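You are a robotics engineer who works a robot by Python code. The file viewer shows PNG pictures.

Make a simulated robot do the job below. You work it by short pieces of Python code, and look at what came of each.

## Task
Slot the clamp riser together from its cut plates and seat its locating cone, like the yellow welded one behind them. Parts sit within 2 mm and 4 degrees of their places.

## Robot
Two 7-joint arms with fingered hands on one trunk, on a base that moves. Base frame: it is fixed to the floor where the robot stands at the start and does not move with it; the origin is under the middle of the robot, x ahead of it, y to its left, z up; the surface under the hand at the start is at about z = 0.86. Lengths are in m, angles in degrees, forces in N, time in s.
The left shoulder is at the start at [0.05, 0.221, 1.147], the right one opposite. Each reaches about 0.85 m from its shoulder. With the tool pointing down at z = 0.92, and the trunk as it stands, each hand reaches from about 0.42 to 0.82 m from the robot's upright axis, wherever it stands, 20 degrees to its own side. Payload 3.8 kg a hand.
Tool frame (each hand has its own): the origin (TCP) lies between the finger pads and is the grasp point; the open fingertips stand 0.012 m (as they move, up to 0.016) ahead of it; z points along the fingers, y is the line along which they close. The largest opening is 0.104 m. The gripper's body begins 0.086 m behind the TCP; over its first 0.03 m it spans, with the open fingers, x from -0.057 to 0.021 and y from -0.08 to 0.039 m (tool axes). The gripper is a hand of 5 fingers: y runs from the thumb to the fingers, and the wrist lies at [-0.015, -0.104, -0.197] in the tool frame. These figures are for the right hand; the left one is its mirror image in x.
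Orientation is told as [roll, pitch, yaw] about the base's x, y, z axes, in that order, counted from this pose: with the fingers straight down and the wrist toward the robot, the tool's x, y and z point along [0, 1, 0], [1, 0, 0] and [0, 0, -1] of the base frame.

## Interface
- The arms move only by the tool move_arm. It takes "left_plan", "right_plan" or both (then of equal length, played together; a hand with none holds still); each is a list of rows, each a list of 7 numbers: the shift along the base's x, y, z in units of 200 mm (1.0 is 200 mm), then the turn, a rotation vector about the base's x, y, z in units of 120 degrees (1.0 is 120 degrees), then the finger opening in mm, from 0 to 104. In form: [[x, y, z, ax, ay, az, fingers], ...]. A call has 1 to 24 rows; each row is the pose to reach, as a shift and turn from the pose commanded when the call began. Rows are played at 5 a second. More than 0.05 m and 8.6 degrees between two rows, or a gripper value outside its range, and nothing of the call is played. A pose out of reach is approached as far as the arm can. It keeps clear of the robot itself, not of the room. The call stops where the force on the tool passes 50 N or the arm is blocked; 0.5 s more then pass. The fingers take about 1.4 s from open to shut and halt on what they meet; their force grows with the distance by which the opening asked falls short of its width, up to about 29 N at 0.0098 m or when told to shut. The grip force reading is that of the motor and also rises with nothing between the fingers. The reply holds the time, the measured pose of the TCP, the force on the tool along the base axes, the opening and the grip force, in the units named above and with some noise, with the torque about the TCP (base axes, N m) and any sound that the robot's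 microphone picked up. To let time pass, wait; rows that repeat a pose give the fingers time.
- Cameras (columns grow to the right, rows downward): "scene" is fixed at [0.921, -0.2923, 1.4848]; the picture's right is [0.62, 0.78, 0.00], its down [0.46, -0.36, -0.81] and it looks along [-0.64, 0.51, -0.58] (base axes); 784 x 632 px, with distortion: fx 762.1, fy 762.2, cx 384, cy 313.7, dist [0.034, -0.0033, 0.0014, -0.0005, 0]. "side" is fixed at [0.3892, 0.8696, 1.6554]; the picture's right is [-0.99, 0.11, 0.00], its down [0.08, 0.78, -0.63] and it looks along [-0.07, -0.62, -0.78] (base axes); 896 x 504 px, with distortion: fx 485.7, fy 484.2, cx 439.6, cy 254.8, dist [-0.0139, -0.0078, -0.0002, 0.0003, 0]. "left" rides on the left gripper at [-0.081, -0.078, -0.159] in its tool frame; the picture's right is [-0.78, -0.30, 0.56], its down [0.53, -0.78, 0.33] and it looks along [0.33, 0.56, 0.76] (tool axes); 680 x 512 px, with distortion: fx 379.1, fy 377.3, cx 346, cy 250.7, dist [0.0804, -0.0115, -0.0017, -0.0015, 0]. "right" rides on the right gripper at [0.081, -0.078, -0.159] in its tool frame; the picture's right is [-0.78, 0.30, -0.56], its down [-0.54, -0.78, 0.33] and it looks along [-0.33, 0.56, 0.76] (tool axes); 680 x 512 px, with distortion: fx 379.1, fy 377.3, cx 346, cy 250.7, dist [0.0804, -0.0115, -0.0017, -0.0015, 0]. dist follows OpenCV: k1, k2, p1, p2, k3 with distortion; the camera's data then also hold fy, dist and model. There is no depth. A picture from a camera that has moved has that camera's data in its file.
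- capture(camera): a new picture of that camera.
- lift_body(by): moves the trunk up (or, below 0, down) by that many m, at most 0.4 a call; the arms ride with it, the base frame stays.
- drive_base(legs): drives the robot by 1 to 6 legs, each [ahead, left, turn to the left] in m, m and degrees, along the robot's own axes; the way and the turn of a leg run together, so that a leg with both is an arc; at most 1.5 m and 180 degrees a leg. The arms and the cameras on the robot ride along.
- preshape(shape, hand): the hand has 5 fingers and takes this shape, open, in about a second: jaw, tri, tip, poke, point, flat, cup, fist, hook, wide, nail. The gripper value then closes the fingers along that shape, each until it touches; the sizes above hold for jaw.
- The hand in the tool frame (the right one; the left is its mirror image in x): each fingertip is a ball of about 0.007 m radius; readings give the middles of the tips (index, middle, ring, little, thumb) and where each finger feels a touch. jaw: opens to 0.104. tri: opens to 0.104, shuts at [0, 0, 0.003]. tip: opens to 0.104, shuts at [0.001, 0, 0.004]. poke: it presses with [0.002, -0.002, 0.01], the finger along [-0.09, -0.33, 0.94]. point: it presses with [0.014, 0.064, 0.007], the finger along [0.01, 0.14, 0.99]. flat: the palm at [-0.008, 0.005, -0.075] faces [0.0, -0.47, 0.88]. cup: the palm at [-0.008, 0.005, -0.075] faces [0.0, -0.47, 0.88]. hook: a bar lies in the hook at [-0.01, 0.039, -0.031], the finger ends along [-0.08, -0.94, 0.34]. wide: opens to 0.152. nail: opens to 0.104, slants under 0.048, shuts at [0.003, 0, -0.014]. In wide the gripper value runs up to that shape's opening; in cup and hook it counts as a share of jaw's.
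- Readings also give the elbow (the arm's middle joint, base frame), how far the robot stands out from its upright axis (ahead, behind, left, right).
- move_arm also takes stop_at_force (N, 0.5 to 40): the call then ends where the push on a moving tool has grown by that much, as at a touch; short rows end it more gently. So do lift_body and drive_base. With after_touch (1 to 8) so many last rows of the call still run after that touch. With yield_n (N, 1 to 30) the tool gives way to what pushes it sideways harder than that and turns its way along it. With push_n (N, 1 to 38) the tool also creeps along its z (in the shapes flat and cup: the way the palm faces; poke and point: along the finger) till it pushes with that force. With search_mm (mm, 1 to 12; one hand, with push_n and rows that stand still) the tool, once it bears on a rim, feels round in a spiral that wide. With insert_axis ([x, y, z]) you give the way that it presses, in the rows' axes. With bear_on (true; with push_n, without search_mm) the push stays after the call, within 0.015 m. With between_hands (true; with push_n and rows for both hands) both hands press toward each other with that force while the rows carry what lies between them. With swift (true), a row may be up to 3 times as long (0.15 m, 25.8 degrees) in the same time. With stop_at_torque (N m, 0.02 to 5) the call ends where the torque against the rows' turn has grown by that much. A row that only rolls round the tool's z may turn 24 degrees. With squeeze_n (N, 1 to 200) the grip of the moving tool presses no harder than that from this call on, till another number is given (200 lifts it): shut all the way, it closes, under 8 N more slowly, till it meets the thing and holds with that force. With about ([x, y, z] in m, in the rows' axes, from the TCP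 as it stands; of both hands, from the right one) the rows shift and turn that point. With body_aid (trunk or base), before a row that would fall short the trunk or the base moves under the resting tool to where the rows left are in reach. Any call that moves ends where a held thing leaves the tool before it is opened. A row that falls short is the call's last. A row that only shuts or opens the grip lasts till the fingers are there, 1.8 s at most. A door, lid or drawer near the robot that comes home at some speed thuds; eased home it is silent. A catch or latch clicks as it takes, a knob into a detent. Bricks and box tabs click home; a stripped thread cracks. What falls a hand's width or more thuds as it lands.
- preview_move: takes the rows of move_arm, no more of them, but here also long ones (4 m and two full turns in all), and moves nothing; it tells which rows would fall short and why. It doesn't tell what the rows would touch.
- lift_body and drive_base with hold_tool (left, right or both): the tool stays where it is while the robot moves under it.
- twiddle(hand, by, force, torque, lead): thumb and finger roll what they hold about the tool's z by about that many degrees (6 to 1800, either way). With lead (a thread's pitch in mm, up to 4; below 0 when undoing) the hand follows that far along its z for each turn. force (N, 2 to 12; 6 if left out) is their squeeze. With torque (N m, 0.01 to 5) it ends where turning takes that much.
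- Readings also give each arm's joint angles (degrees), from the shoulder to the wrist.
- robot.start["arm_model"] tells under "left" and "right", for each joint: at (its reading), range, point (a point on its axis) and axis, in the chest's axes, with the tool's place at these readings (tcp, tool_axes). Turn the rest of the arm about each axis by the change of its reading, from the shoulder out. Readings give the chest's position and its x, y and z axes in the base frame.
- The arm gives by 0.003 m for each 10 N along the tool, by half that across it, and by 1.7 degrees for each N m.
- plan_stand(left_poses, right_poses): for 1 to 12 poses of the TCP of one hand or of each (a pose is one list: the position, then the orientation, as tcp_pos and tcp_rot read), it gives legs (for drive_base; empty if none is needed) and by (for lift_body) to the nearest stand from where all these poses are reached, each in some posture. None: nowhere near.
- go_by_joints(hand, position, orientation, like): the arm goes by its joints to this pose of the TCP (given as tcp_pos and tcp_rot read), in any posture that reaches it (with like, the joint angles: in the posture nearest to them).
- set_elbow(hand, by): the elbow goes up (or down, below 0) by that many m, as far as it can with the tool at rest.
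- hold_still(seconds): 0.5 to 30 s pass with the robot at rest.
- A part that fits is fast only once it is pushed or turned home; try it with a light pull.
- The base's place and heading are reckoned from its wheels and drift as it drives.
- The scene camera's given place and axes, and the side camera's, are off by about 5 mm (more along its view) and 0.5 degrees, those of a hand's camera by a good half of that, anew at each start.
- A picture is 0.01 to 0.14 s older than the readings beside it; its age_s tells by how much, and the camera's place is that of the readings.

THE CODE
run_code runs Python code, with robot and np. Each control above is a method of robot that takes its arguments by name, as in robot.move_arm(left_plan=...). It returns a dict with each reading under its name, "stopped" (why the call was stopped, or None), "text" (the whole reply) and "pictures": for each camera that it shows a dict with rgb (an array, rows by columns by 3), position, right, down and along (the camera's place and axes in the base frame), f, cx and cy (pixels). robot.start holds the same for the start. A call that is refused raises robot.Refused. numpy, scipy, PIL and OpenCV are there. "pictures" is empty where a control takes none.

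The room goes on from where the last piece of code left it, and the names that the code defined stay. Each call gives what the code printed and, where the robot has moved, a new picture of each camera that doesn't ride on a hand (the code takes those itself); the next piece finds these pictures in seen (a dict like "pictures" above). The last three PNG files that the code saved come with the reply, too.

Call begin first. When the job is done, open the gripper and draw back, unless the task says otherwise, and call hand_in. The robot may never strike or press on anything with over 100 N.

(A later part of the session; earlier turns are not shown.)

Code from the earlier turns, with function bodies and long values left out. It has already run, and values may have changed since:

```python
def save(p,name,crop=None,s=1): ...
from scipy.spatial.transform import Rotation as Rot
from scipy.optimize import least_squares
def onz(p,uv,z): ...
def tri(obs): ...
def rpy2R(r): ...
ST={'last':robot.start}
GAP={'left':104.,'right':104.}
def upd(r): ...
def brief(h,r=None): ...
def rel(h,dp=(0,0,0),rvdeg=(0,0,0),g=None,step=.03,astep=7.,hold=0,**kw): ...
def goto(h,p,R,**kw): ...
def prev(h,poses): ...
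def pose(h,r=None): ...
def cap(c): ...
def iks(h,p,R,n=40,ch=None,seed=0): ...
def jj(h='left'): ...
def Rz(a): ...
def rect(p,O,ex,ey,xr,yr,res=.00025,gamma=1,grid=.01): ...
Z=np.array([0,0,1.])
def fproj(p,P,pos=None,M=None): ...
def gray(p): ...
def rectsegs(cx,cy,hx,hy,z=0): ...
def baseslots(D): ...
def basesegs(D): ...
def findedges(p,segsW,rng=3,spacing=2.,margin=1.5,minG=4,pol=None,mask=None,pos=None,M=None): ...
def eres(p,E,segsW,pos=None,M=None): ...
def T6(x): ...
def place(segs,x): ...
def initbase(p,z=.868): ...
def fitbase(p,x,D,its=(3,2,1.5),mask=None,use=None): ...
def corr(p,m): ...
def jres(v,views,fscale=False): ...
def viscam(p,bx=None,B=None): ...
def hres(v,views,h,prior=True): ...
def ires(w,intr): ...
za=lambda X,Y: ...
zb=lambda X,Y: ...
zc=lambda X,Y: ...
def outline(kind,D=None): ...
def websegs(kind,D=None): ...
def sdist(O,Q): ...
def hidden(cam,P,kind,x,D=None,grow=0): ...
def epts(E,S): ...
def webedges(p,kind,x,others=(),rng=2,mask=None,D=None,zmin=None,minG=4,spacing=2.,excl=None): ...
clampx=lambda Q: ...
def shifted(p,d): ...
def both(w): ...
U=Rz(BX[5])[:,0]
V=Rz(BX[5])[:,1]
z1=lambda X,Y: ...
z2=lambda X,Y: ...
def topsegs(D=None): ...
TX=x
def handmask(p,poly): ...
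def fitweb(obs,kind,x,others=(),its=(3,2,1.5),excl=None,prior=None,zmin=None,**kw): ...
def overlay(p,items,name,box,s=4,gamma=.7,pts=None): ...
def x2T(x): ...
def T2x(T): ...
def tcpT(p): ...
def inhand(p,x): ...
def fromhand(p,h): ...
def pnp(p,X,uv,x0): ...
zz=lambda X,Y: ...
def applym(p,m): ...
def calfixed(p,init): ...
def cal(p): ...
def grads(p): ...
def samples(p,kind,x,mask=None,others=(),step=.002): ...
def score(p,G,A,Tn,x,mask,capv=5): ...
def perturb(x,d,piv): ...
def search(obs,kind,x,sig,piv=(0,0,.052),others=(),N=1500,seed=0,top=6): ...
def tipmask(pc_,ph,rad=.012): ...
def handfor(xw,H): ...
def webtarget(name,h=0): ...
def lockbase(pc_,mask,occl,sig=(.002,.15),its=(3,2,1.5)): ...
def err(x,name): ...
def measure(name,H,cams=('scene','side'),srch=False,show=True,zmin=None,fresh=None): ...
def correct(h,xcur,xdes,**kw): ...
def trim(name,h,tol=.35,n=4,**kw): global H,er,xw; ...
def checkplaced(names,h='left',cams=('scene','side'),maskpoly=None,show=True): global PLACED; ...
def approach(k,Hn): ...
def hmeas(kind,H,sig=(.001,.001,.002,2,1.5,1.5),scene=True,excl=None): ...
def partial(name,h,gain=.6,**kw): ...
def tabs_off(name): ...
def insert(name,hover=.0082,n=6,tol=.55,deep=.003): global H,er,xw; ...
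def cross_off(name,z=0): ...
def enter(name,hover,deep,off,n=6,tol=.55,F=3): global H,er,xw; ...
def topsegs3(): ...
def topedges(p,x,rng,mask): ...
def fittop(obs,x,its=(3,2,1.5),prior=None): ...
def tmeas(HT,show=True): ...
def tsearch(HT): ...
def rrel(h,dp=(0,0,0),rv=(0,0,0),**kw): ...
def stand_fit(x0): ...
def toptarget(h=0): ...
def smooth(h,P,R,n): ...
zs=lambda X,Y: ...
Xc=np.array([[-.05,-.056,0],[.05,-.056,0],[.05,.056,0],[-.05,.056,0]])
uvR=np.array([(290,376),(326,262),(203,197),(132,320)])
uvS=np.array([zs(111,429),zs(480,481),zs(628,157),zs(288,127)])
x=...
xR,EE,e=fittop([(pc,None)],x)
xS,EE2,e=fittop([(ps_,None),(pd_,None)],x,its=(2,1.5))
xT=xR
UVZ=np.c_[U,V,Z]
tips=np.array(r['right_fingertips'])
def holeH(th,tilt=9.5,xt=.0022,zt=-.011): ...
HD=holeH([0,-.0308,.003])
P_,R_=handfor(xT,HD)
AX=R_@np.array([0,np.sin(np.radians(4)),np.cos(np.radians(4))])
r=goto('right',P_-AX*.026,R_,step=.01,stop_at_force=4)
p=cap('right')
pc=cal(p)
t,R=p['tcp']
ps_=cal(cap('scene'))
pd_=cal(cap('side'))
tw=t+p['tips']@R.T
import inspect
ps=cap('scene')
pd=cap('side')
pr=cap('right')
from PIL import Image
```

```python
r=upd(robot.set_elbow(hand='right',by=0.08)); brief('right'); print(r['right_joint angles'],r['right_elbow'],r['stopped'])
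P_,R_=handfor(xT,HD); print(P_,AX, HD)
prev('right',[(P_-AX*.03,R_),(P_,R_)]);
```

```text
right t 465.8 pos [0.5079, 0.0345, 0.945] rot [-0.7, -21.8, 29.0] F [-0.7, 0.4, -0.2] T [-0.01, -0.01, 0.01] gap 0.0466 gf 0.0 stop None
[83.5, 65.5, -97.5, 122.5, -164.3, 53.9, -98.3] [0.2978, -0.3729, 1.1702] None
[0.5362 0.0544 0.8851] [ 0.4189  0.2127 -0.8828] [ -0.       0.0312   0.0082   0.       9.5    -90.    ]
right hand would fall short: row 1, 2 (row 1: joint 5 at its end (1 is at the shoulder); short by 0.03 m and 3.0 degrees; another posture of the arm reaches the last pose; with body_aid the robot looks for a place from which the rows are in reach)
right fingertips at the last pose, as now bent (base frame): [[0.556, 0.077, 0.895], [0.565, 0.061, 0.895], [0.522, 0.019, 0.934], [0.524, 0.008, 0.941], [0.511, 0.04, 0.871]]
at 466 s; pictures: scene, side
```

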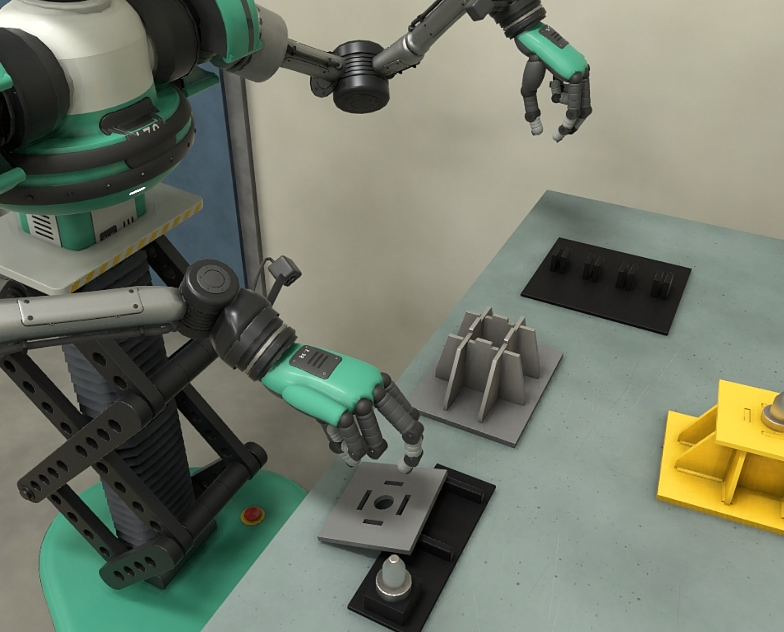

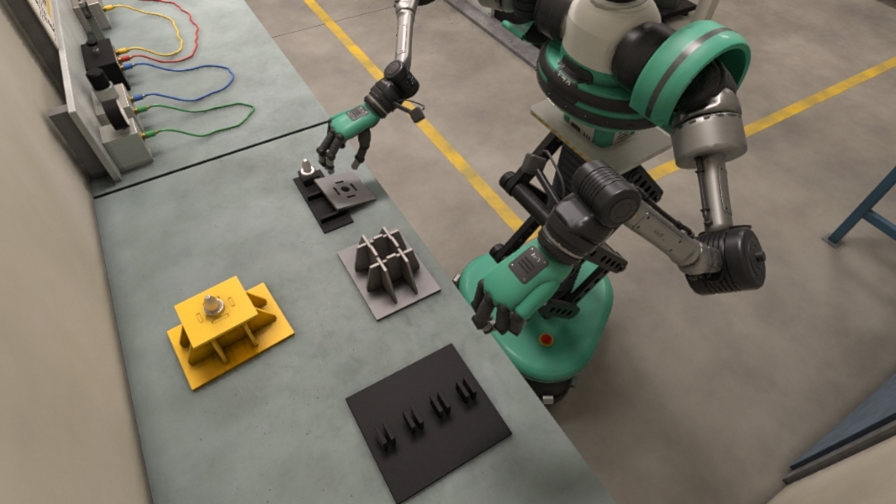

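```python
def fk(h,q,chest=None):
    M=robot.start['arm_model'][h]; T=np.eye(4)
    for i in range(7):
        R=Rot.from_rotvec(np.radians(q[i]-M['at'][i])*np.array(M['axis'][i])/np.linalg.norm(M['axis'][i])).as_matrix(); p=np.array(M['point'][i])
        A=np.eye(4); A[:3,:3]=R; A[:3,3]=p-R@p; T=T@A
    E=np.eye(4); E[:3,:3]=np.array(M['tool_axes']).T; E[:3,3]=M['tcp']
    C=np.eye(4); r=ST['last']; C[:3,:3]=np.array(r['chest axes']).T; C[:3,3]=r['chest position']
    if chest is not None: C[:3,3]+=chest
    return C@T@E
r=ST['last']; print(fk('right',r['right_joint angles'])); print(pose('right'))
def ik(h,P,R,q0,fix=None,chest=None):
    q0=np.array(q0,float)
    def f(q):
        T=fk(h,q,chest); e=np.r_[(T[:3,3]-P)*1e3,Rot.from_matrix(T[:3,:3]@R.T).as_rotvec(degrees=True)*3,(q-q0)*.002]
        if fix is not None: e=np.r_[e,q[fix[0]]-fix[1]]
        return e
    s=least_squares(f,q0); return s.x,np.linalg.norm(s.fun[:6])
Pp,Rp=handfor(toptarget(.03),HD)
for nm,(P,R) in dict(grasp=(P_,R_),place=(Pp,Rp)).items():
  for ch in [(0,0,0),(0,0,-.08),(0,0,.08),tuple(-U*.08)]:
    print(nm,np.round(ch,2))
    for q1 in (20,50,80,110,140):
        q,e=ik('right',P,R,r['right_joint angles'],fix=(0,q1),chest=np.array(ch)); print('  ',np.round(q),round(e,1))
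```

```text
[[-0.4801  0.8118  0.3324  0.5068]
 [ 0.8771  0.4498  0.1683  0.0336]
 [-0.013   0.3723 -0.9281  0.9437]
 [ 0.      0.      0.      1.    ]]
(array([0.5084, 0.0353, 0.9447]), array([[-0.4794,  0.8122,  0.3324],
       [ 0.8775,  0.4499,  0.1662],
       [-0.0146,  0.3713, -0.9284]]))
grasp [0 0 0]
   [  20.   36.  -28.  110. -175.   52. -142.] 0.0
   [  50.   56.  -67.  110. -175.   50. -109.] 0.0
   [  80.   57. -103.  110. -176.   48.  -89.] 0.0
   [ 110.   46. -139.  110. -178.   47.  -63.] 0.0
   [ 129.   -3. -180.  110. -183.   47.    1.] 2.6
grasp [ 0.    0.   -0.08]
   [  20.   21.  -13.  117. -171.   66. -162.] 0.0
   [  50.   57.  -56.  117. -163.   57. -121.] 0.0
   [  80.   62.  -90.  117. -162.   53. -104.] 0.0
   [ 110.   57. -124.  117. -163.   49.  -86.] 0.0
   [ 140.   23. -166.  117. -173.   40.  -35.] 0.0
grasp [0.   0.   0.08]
   [  20.   38.  -37.  100. -185.   41. -129.] 0.0
   [  50.   52.  -78.  100. -188.   44.  -96.] 0.0
   [  80.   49. -115.  100. -189.   46.  -71.] 0.0
   [ 110.   20. -162.  100. -186.   51.  -26.] 0.0
   [ 115.   -2. -180.  101. -182.   51.   -0.] 6.2
grasp [-0.07 -0.03 -0.  ]
   [  24.   -2.   -0.   91. -177.   50. -187.] 1.3
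   [  50.   43.  -58.   91. -169.   44. -124.] 0.0
   [  80.   47.  -99.   91. -169.   40.  -96.] 0.0
   [ 110.   33. -143.   91. -173.   36.  -57.] 0.0
   [ 123.   -2. -180.   92. -184.   34.    2.] 3.7
place [0 0 0]
   [  30.  -50.    0.   86. -232.   64. -176.] 4.8
   [  50.   -5.  -42.   84. -185.   87. -138.] 0.0
   [  80.   12.  -80.   84. -149.   80. -107.] 0.0
   [ 110.    8. -116.   84. -123.   61.  -87.] 0.0
   [ 140.  -27. -160.   84.  -78.   21.  -76.] 0.0
place [ 0.    0.   -0.08]
   [  38.  -53.    0.   88. -233.   72. -178.] 9.4
   [  50.  -21.  -25.   84. -200.   92. -154.] 0.0
   [  80.    9.  -67.   84. -151.   89. -117.] 0.0
   [ 110.   11. -103.   84. -121.   70.  -98.] 0.0
   [ 140.   -8. -141.   84.  -85.   39.  -89.] 0.0
place [0.   0.   0.08]
   [  25.  -45.   -0.   80. -229.   56. -171.] 2.3
   [  50.    2.  -53.   79. -180.   77. -126.] 0.0
   [  80.   11.  -93.   79. -150.   70.  -98.] 0.0
   [ 110.   -2. -132.   79. -123.   50.  -74.] 0.0
   [ 131.  -45. -180.   80.  -77.    8.  -59.] 2.8
place [-0.07 -0.03 -0.  ]
   [  48.  -35.   -0.   66. -219.   63. -164.] 12.6
   [  53.  -33.   -0.   60. -217.   66. -162.] 1.5
   [  80.    2.  -74.   59. -150.   69. -120.] 0.0
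   [ 110.   -4. -127.   59. -105.   47. -101.] 0.0
   [ 127.  -34. -180.   61.  -28.   18. -120.] 4.6
at 466 s; pictures: none, as the robot has not moved
```

```python
p0,R0=pose('right')
prev('right',[(p0+[0,0,.05],R0),(p0+[0,-.03,.17],R0)])
r=rel('right',[0,-.03,.17]); brief('right'); print(r['right_joint angles'])
q=np.array(r['right_joint angles']); 
for q6 in (40,20,5):
    qq=q.copy(); qq[5]=q6; T=fk('right',qq); print(q6,T[:3,3],T[:3,2])
```

```text
every row is in reach
right fingertips at the last pose, as now bent (base frame): [[0.529, 0.028, 1.124], [0.537, 0.012, 1.123], [0.496, -0.029, 1.165], [0.498, -0.04, 1.171], [0.482, -0.009, 1.101]]
right t 467.4 pos [0.5086, 0.0058, 1.1158] rot [-0.8, -21.8, 29.0] F [0.1, 0.8, -0.4] T [-0.03, -0.01, 0.02] gap 0.0466 gf 0.0 stop None
[100.7, 73.0, -85.7, 127.3, -131.6, 61.9, -119.8]
40 [0.4817 0.0752 1.1563] [ 0.3104  0.4719 -0.8253]
20 [0.4394 0.118  1.2037] [ 0.2101  0.7069 -0.6755]
5 [0.3996 0.1348 1.2418] [ 0.0912  0.8371 -0.5395]
at 467 s; pictures: scene, side
```

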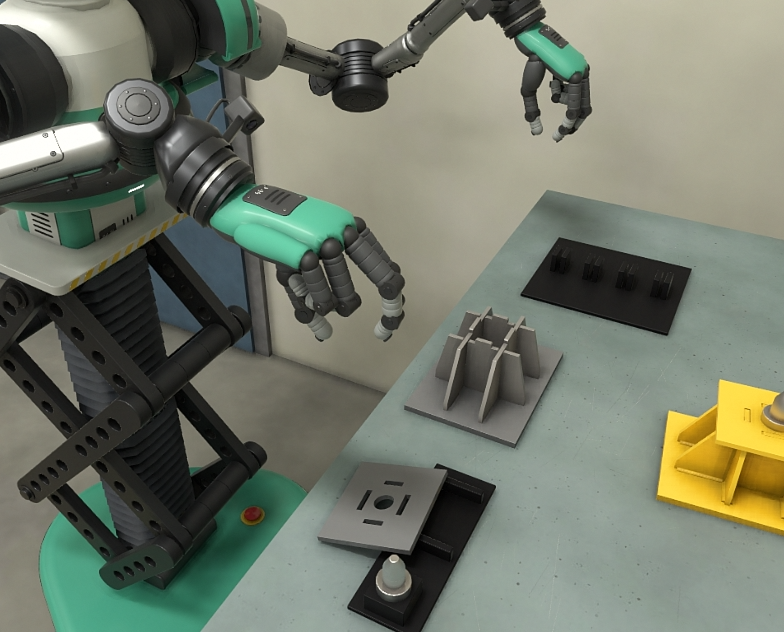

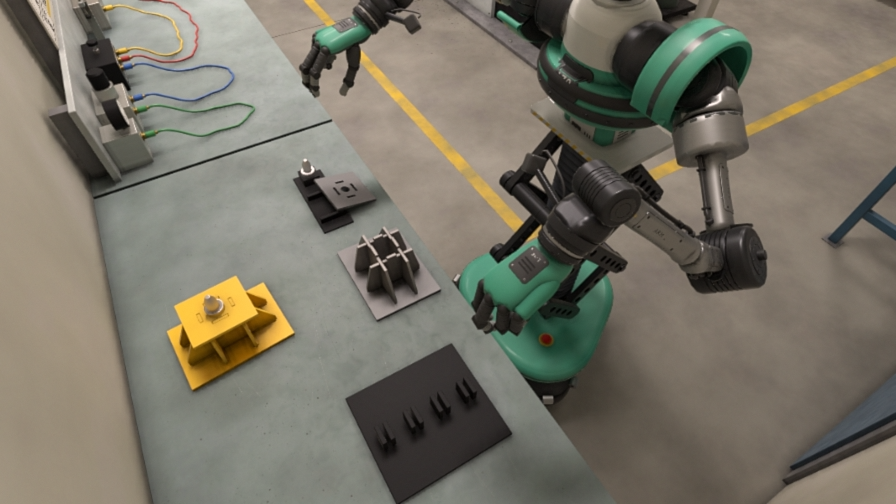

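```python
def R2rpy_(R):
    R0=rpy2R([0,0,0]); return Rot.from_matrix(R@R0.T).as_euler('xyz',degrees=True)
print(R2rpy_(pose('right')[1]))
q=np.array(ST['last']['right_joint angles']); qq=q.copy(); qq[5]=22; qq[3]=115
T=fk('right',qq); print(T[:3,3],R2rpy_(T[:3,:3]))
prev('right',[(T[:3,3],T[:3,:3])])
q2=qq+[0,0,0,0,180,0,180]; q2[5]=-qq[5]
for s in np.linspace(0,1,7): print(np.round(fk('right',qq+(q2-qq)*s)[:3,3],3))
```

```text
[ -1.0486 -21.8535  29.0754]
[0.5483 0.0684 1.2101] [ 18.3046 -44.5403  36.2596]
every row is in reach
right fingertips at the last pose, as now bent (base frame): [[0.559, 0.089, 1.232], [0.572, 0.077, 1.227], [0.542, 0.013, 1.238], [0.548, 0.001, 1.239], [0.53, 0.056, 1.186]]
[0.548 0.068 1.21 ]
[0.497 0.1   1.249]
[0.496 0.098 1.306]
[0.534 0.075 1.329]
[0.572 0.056 1.302]
[0.577 0.055 1.25 ]
[0.548 0.068 1.21 ]
at 467 s; pictures: scene, side
```

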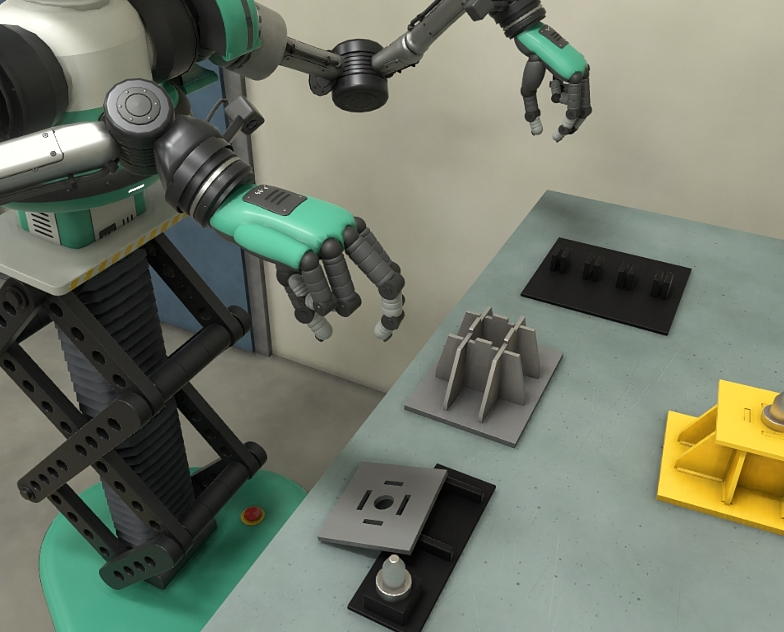

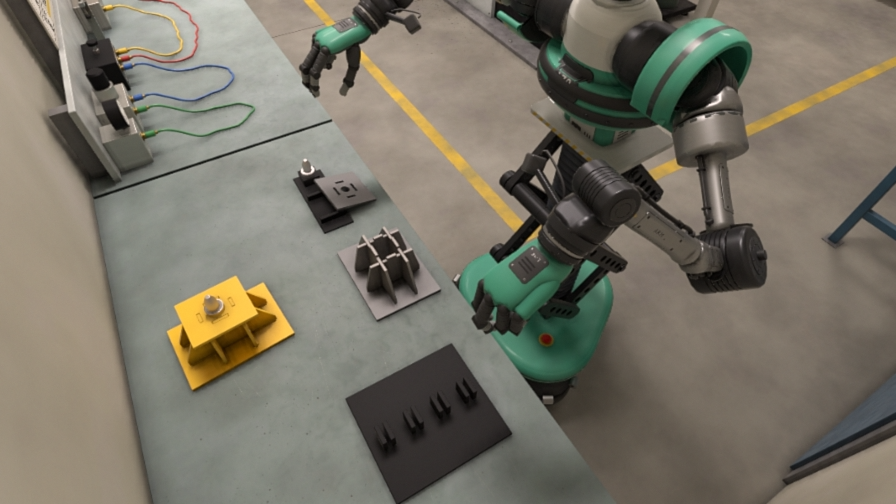

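```python
r=goto('right',T[:3,3],T[:3,:3]); brief('right'); q=np.array(r['right_joint angles']); print(q)
q2=q+[0,0,0,0,180,0,180]; q2[5]=-q[5]
try:
    r=upd(robot.go_by_joints(hand='right',position=list(r['right_tcp_pos']),orientation=list(r['right_tcp_rot']),like=[float(a) for a in q2])); brief('right'); print(r['right_joint angles'])
except robot.Refused as e: print('refused',e)
```

```text
right t 469.0 pos [0.5464, 0.0681, 1.209] rot [18.3, -44.4, 36.5] F [0.4, -0.7, 0.2] T [-0.02, -0.02, 0.02] gap 0.0466 gf 0.0 stop None
[  96.2   72.9  -80.7  115.2 -130.3   22.9 -122.1]
right t 473.4 pos [0.5462, 0.0672, 1.208] rot [18.4, -44.4, 36.4] F [-0.2, 0.4, 0.3] T [0.0, -0.04, 0.0] gap 0.0466 gf 0.0 stop None
[90.9, 72.5, -75.2, 115.1, 50.4, -23.7, 56.0]
at 473 s; pictures: scene, side
```

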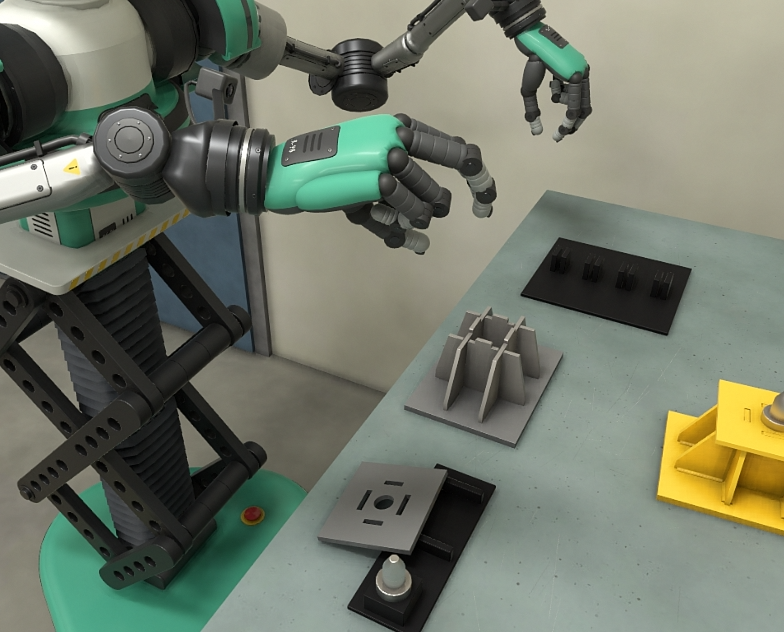

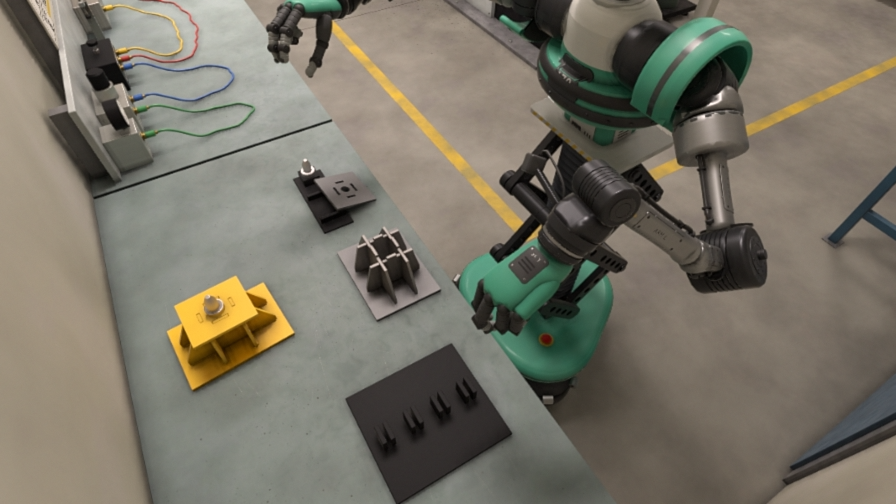

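```python
Pp,Rp=handfor(toptarget(.05),HD); Pq,Rq=handfor(toptarget(0),HD)
rr=prev('right',[(P_-AX*.045+[0,0,.1],R_),(P_-AX*.045,R_),(P_,R_),(P_+[0,0,.12],R_),(Pp,Rp),(Pq,Rq)])
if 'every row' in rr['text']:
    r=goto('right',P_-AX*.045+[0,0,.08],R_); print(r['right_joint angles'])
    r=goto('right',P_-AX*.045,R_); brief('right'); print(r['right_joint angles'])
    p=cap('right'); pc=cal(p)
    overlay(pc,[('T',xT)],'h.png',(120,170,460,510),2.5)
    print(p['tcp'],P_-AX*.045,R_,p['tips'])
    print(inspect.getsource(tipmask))
```

```text
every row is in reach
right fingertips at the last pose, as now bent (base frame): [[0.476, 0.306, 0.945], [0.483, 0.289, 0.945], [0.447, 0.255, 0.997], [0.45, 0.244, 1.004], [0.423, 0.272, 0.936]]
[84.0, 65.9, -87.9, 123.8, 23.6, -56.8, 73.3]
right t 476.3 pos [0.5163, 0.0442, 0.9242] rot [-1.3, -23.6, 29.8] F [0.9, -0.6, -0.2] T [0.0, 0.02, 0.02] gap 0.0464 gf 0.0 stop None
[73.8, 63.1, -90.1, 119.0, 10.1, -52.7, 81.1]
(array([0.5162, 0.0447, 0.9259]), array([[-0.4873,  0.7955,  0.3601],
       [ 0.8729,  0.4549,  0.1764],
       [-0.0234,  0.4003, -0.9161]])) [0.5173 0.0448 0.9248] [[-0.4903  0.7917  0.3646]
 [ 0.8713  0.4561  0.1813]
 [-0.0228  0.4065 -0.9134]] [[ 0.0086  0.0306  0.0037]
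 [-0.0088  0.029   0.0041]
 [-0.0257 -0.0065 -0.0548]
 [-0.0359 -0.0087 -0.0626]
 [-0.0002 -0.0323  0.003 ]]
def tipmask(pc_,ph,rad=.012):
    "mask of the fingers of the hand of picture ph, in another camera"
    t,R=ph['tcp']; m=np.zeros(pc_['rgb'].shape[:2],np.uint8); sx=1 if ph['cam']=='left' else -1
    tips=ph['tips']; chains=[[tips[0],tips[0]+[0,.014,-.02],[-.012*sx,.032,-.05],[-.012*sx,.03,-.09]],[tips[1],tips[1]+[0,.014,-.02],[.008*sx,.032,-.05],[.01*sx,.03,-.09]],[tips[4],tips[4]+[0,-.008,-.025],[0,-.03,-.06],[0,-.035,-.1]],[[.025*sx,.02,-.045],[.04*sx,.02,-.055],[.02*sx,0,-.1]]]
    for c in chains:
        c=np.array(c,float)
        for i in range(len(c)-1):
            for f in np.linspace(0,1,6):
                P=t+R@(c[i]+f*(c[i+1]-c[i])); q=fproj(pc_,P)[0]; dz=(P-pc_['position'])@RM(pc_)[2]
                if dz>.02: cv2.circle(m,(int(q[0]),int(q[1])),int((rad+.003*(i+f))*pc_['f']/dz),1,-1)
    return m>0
at 477 s; pictures: scene, side, h.png
```

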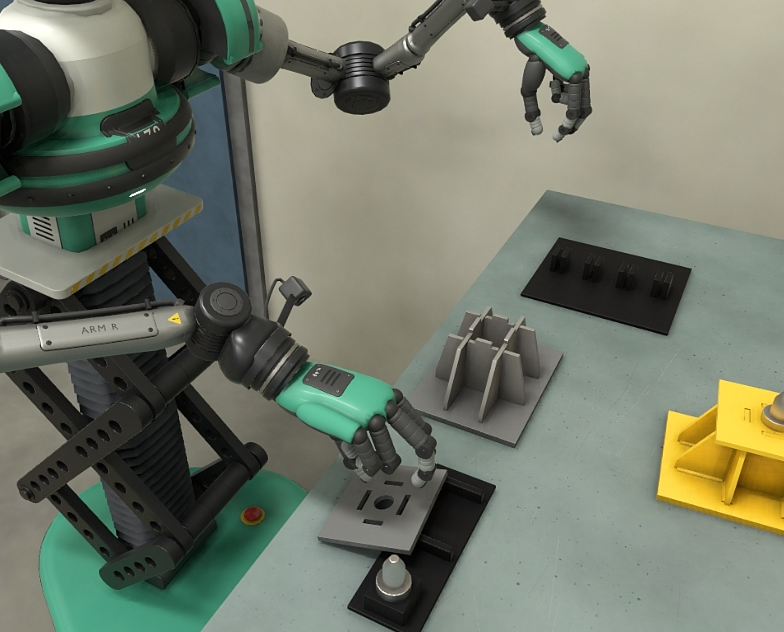

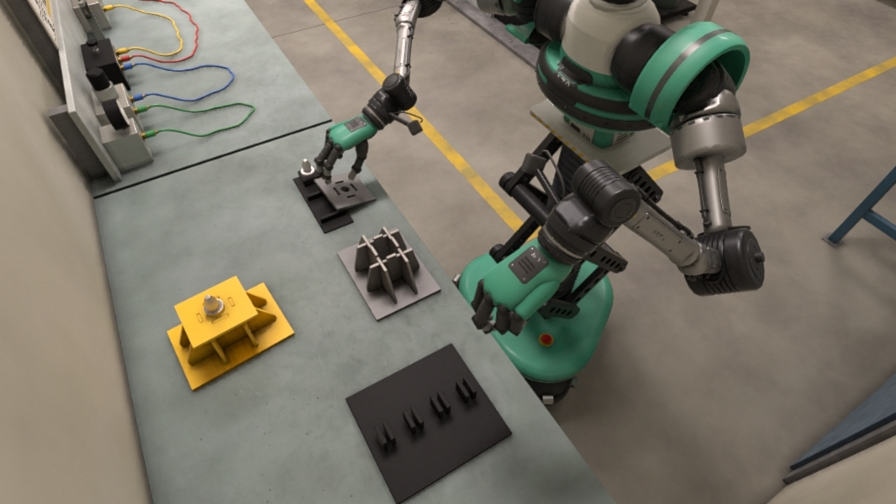

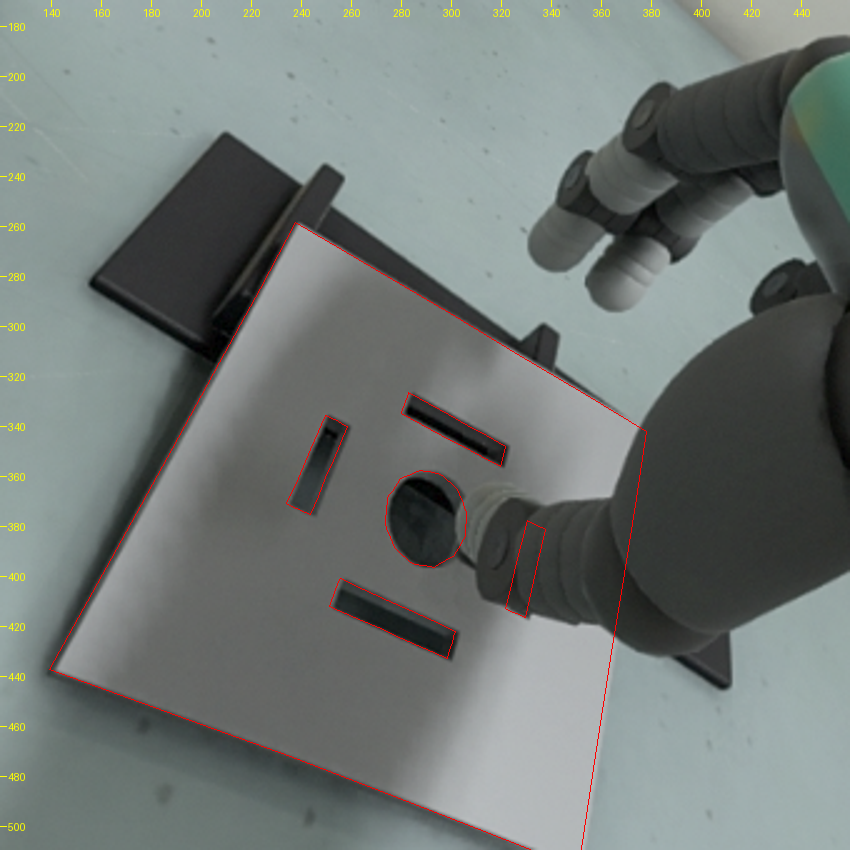

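```python
TMASK=[(298,365),(310,355),(358,360),(365,335),(385,310),(420,295),(400,290),(370,302),(348,290),(346,283),(326,278),(322,260),(345,225),(370,195),(440,178),(680,178),(680,512),(440,512),(420,425),(380,440),(360,428),(312,420),(300,400)]
def tipsin(p,x):
    t,R=p['tcp']; tx,Rx=T6(x); return np.round(((t+p['tips']@R.T)-tx)@Rx*1e3,1)[[0,1,4]]
def tfit(x,show=True,its=(4,3,2,1.5)):
    p=cap('right'); pc=cal(p); x,EE,e=fittop([(pc,handmask(p,TMASK))],x,its=its)
    print('t',p['rd']['t'],'x',np.round(x*[1e3,1e3,1e3,1,1,1],1),round(e,2),len(EE[0]),'tips',tipsin(p,x).tolist(),'F',p['rd'].get('right_mean force'),'gf',p['rd']['right_gripper_force'],p['rd'].get('right_touch'))
    if show: overlay(pc,[('T',x)],'h.png',(150,150,490,490),2.5,pts=EE[0][:,2:4])
    return x,p
x,p=tfit(xT)
HD=holeH([0,-.0323,.003]); P_,R_=handfor(x,HD)
r=goto('right',P_-AX*.022,R_,step=.01); x,p=tfit(x)
```

```text
t 477.3 x [508.6  38.1 880.6  -1.2 -14.4  29.8] 0.09 497 tips [[51.7, 9.8, 42.7], [50.1, -7.6, 42.1], [-10.5, 1.2, 33.4]] F [-0.21, -0.25, 0.24] gf 0.1 None
t 479.1 x [507.9  39.  880.7  -1.2 -14.6  29.9] 0.12 485 tips [[59.7, 9.6, 19.7], [58.3, -7.8, 19.0], [-2.4, 0.6, 10.1]] F [0.22, -0.09, -0.03] gf 0.1 None
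at 479 s; pictures: scene, side, h.png
```

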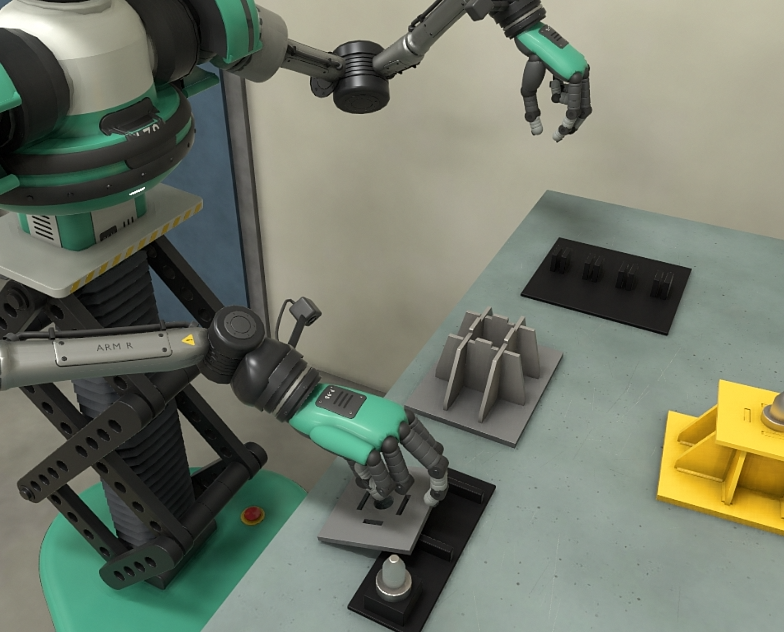

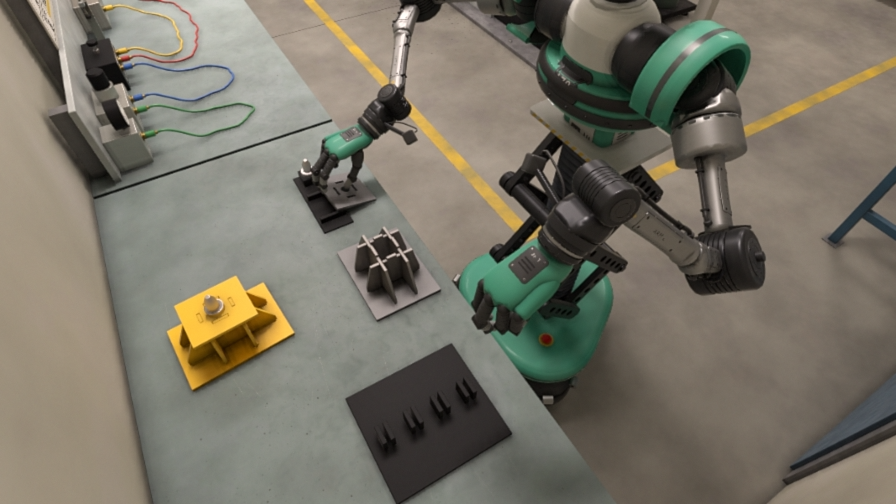

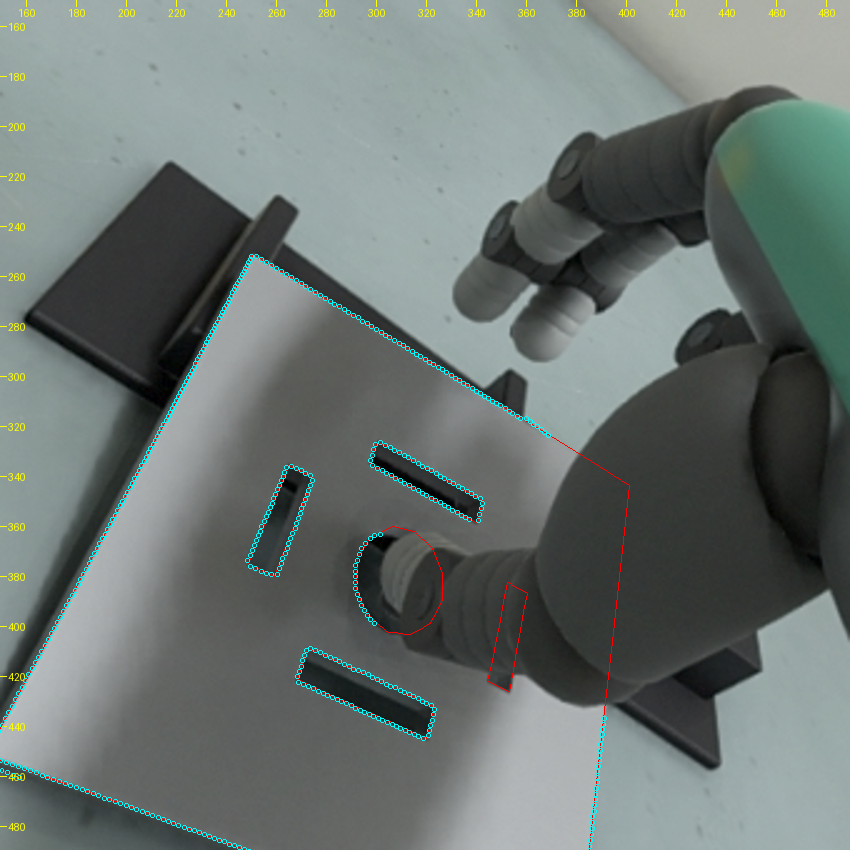

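```python
def thumbto(x,p,tgt,**kw):
    tx,Rx=T6(x); cur=((p['tcp'][0]+p['tcp'][1]@p['tips'][4])-tx)@Rx
    r=rel('right',Rx@(np.array(tgt)*1e-3-cur),**kw); brief('right'); return r
r=thumbto(x,p,[-0.3,0,0],step=.002,stop_at_force=3); x,p=tfit(x)
if not r['stopped']:
    r=thumbto(x,p,[1.0,0,-6],step=.0015,stop_at_force=3); x,p=tfit(x)
```

```text
right t 480.8 pos [0.5321, 0.0538, 0.8954] rot [-1.2, -24.0, 30.3] F [0.0, -0.1, 0.0] T [-0.01, -0.01, -0.02] gap 0.0464 gf 0.0 stop None
t 481.3 x [508.5  36.7 879.4  -1.3 -14.6  29.8] 0.14 480 tips [[61.9, 9.0, 9.0], [60.4, -8.4, 8.3], [-0.3, 0.0, -0.7]] F [-0.01, -0.35, -0.09] gf 0.1 None
right t 482.6 pos [0.5352, 0.0538, 0.8912] rot [-1.2, -24.0, 30.3] F [0.6, 0.8, 0.4] T [0.0, 0.0, 0.01] gap 0.0464 gf 0.0 stop None
t 483.1 x [508.4  38.2 880.6  -1.3 -14.7  29.9] 0.2 502 tips [[63.2, 8.2, 4.3], [61.8, -9.2, 3.6], [1.1, -0.8, -5.1]] F [0.23, 0.02, -0.27] gf 0.0 [None, None, None, None, [0.0003, -0.042, -0.0028]]
at 483 s; pictures: scene, side, h.png
```

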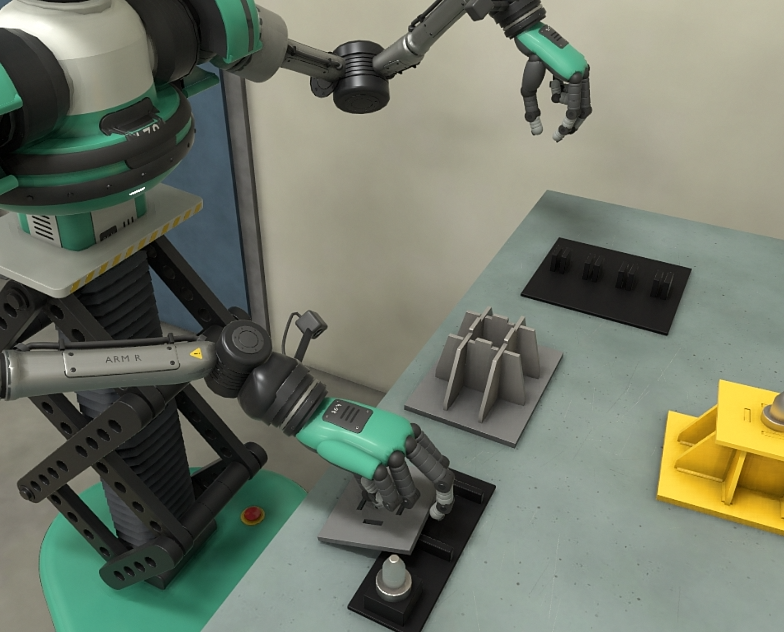

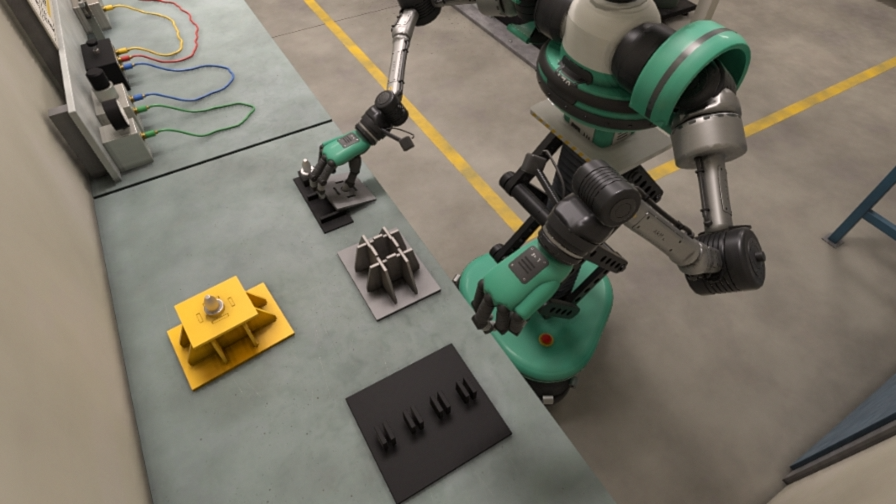

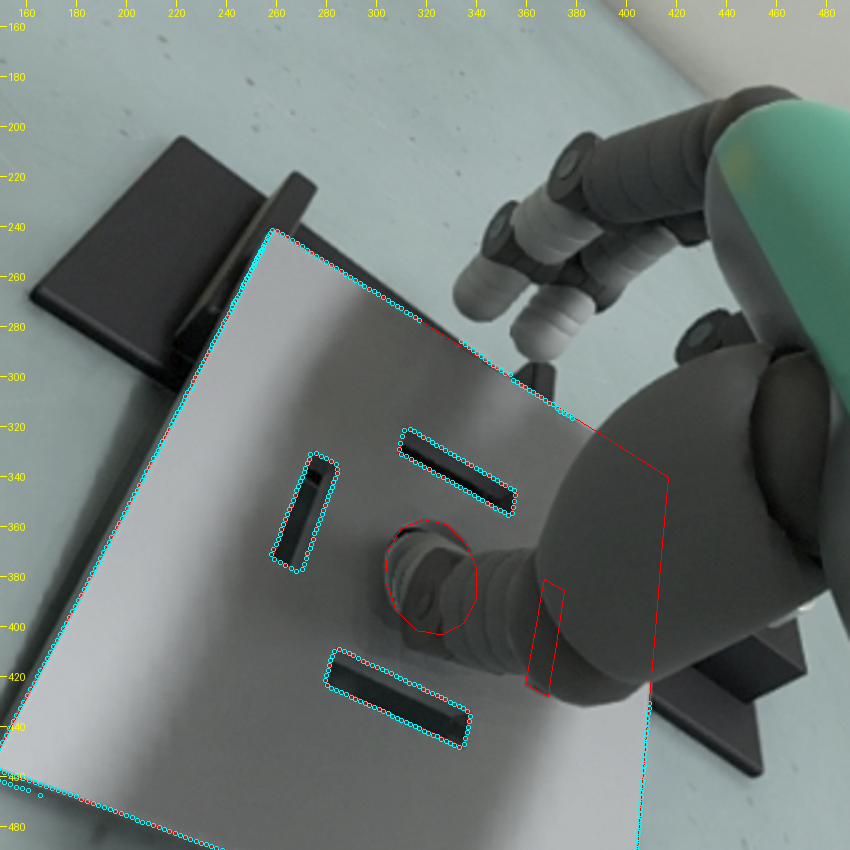

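```python
r=thumbto(x,p,[4.0,0,-10.5],step=.001,stop_at_force=3); x,p=tfit(x)
```

```text
right t 485.1 pos [0.5391, 0.057, 0.8877] rot [-1.2, -24.0, 30.3] F [-0.4, -1.1, -0.8] T [-0.01, 0.01, 0.01] gap 0.0464 gf 0.1 stop None
t 485.8 x [508.9  37.9 880.3   0.2 -15.9  29.8] 0.15 533 tips [[66.4, 9.6, -3.2], [65.0, -7.8, -3.4], [4.8, 1.0, -11.3]] F [0.14, 0.49, -0.29] gf 0.0 [None, None, None, None, [0.0004, -0.0343, -0.0051]]
at 486 s; pictures: scene, side, h.png
```

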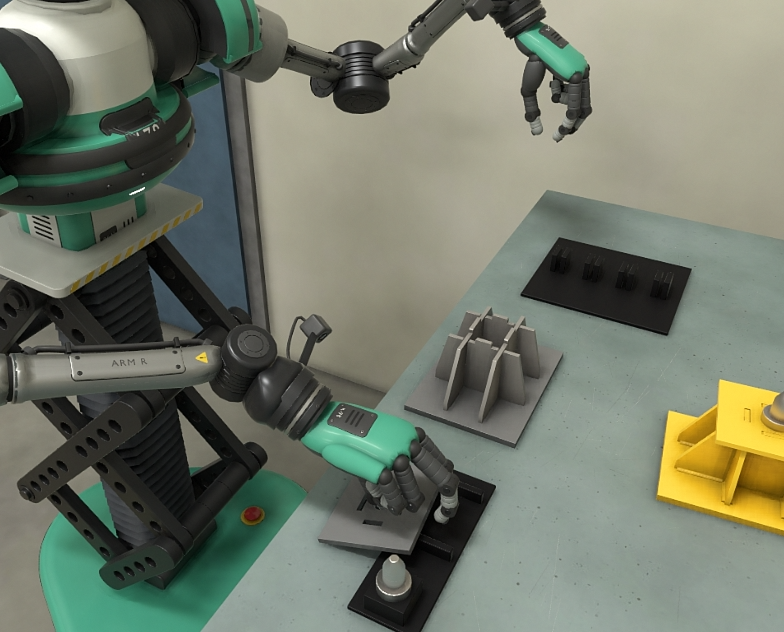

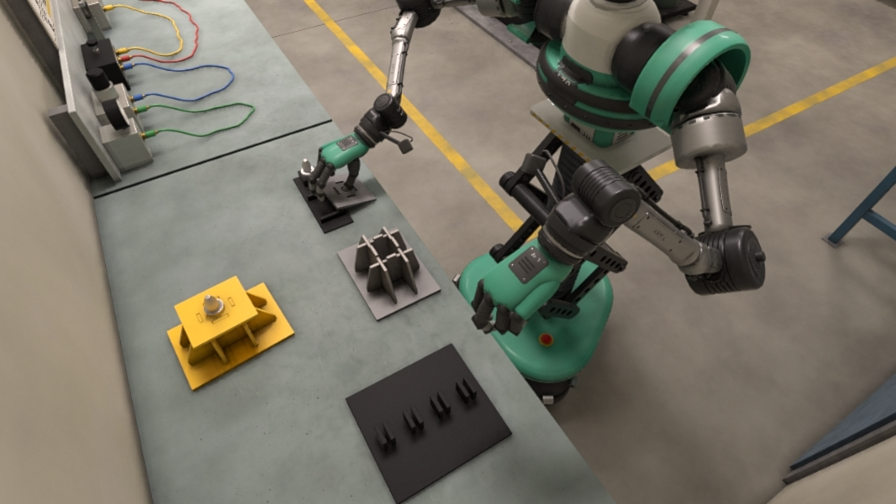

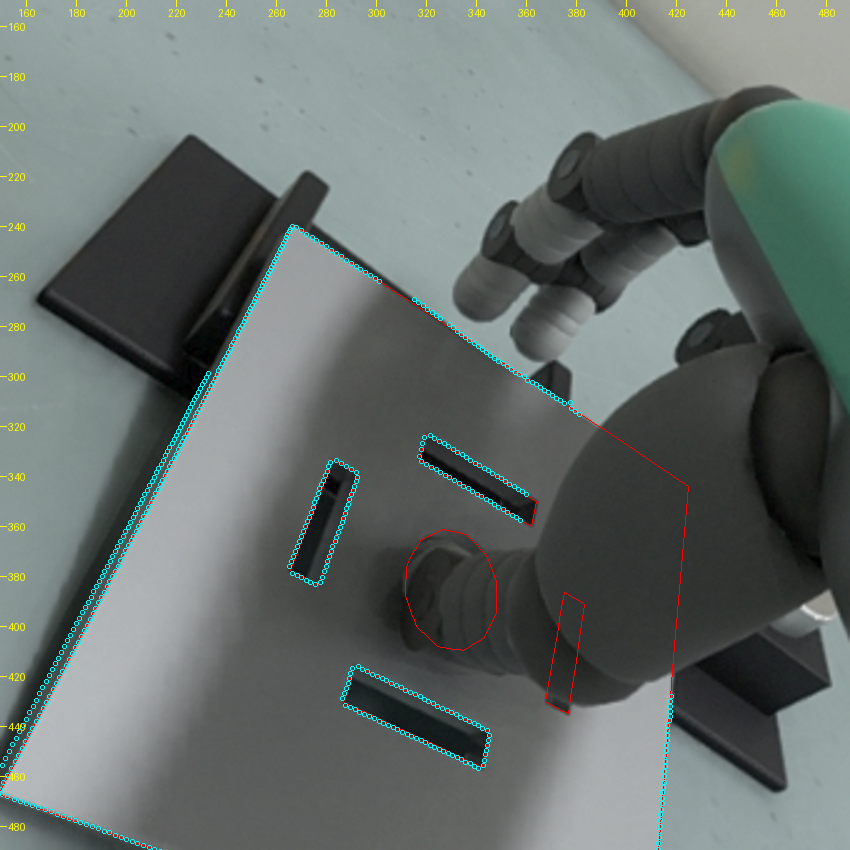

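```python
t0,R0=pose('right'); d=-R0[:,1]*.0035
rows=[list(d*s/.2)+[0,0,0,47-8*s] for s in (.4,.7,1,1)]
GAP['right']=39; r=upd(robot.move_arm(right_plan=rows)); brief('right'); x,p=tfit(x)
```

```text
right t 487.0 pos [0.5358, 0.056, 0.8851] rot [-1.2, -24.1, 30.2] F [1.2, 0.8, 0.4] T [0.01, 0.01, 0.04] gap 0.0361 gf 0.0 stop None
t 487.5 x [509.4  39.5 880.1  -1.  -19.4  28.3] 0.32 330 tips [[60.2, 11.6, -6.7], [59.8, -6.3, -6.8], [5.1, 0.7, -10.0]] F [0.43, 0.47, 0.56] gf 0.1 [None, None, None, None, [-0.0009, -0.0355, -0.0062]]
at 488 s; pictures: scene, side, h.png
```

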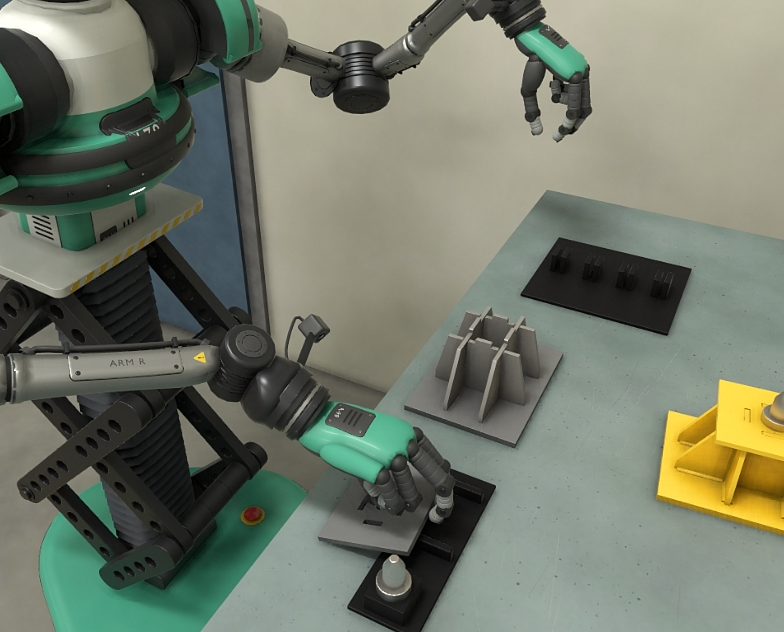

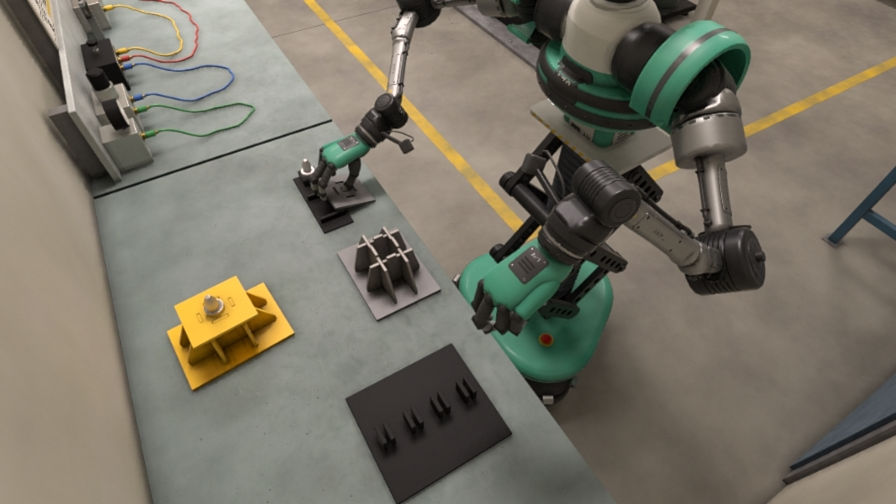

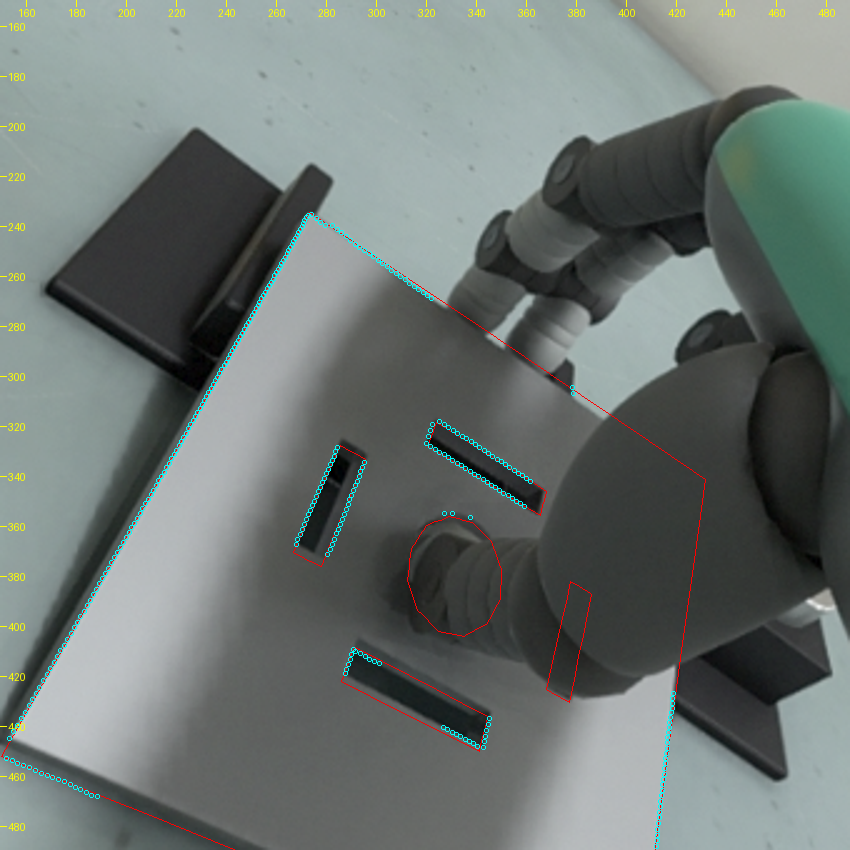

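```python
def tfit2(x,show=True,n=14,sig=(.0015,.0015,.0015,1.5,2.,1.5),p=None):
    p=p or cap('right'); pc=cal(p); m=handmask(p,TMASK); best=None; rs_=np.random.RandomState(1); S3=topsegs3()
    for i in range(n):
        x0=np.array(x)+(rs_.randn(6)*sig if i else 0)
        try: xx,EE,e=fittop([(pc,m)],x0,its=(5,3,2,1.5))
        except Exception: continue
        rs=np.abs(eres(pc,EE[0],place(S3,xx))); sc=(rs<.4).sum()
        if best is None or sc>best[0]: best=(sc,xx,EE,e)
        if sc>430 and e<.17: break
    sc,x,EE,e=best
    print('t',p['rd']['t'],'x',np.round(x*[1e3,1e3,1e3,1,1,1],1),round(e,2),sc,'H',np.round(inhand(p,x)*[1e3,1e3,1e3,1,1,1],1),'tips',tipsin(p,x).tolist(),'F',p['rd'].get('right_mean force'),'gf',p['rd']['right_gripper_force'],p['rd'].get('right_touch'))
    if show: overlay(pc,[('T',x)],'h.png',(130,160,480,510),2.4,pts=EE[0][:,2:4])
    return x,p
x,p=tfit2(x)
```

```text
t 488.0 x [509.6  39.9 880.6   0.3 -15.9  27.4] 0.15 401 H [ -0.6  31.4   8.    0.3   8.2 -92.7] tips [[59.7, 11.9, -3.6], [59.6, -5.9, -3.4], [5.0, 0.1, -10.1]] F [1.11, 0.29, 1.41] gf 0.1 [None, None, None, None, [0.0001, -0.0365, -0.0055]]
at 488 s; pictures: scene, side, h.png
```

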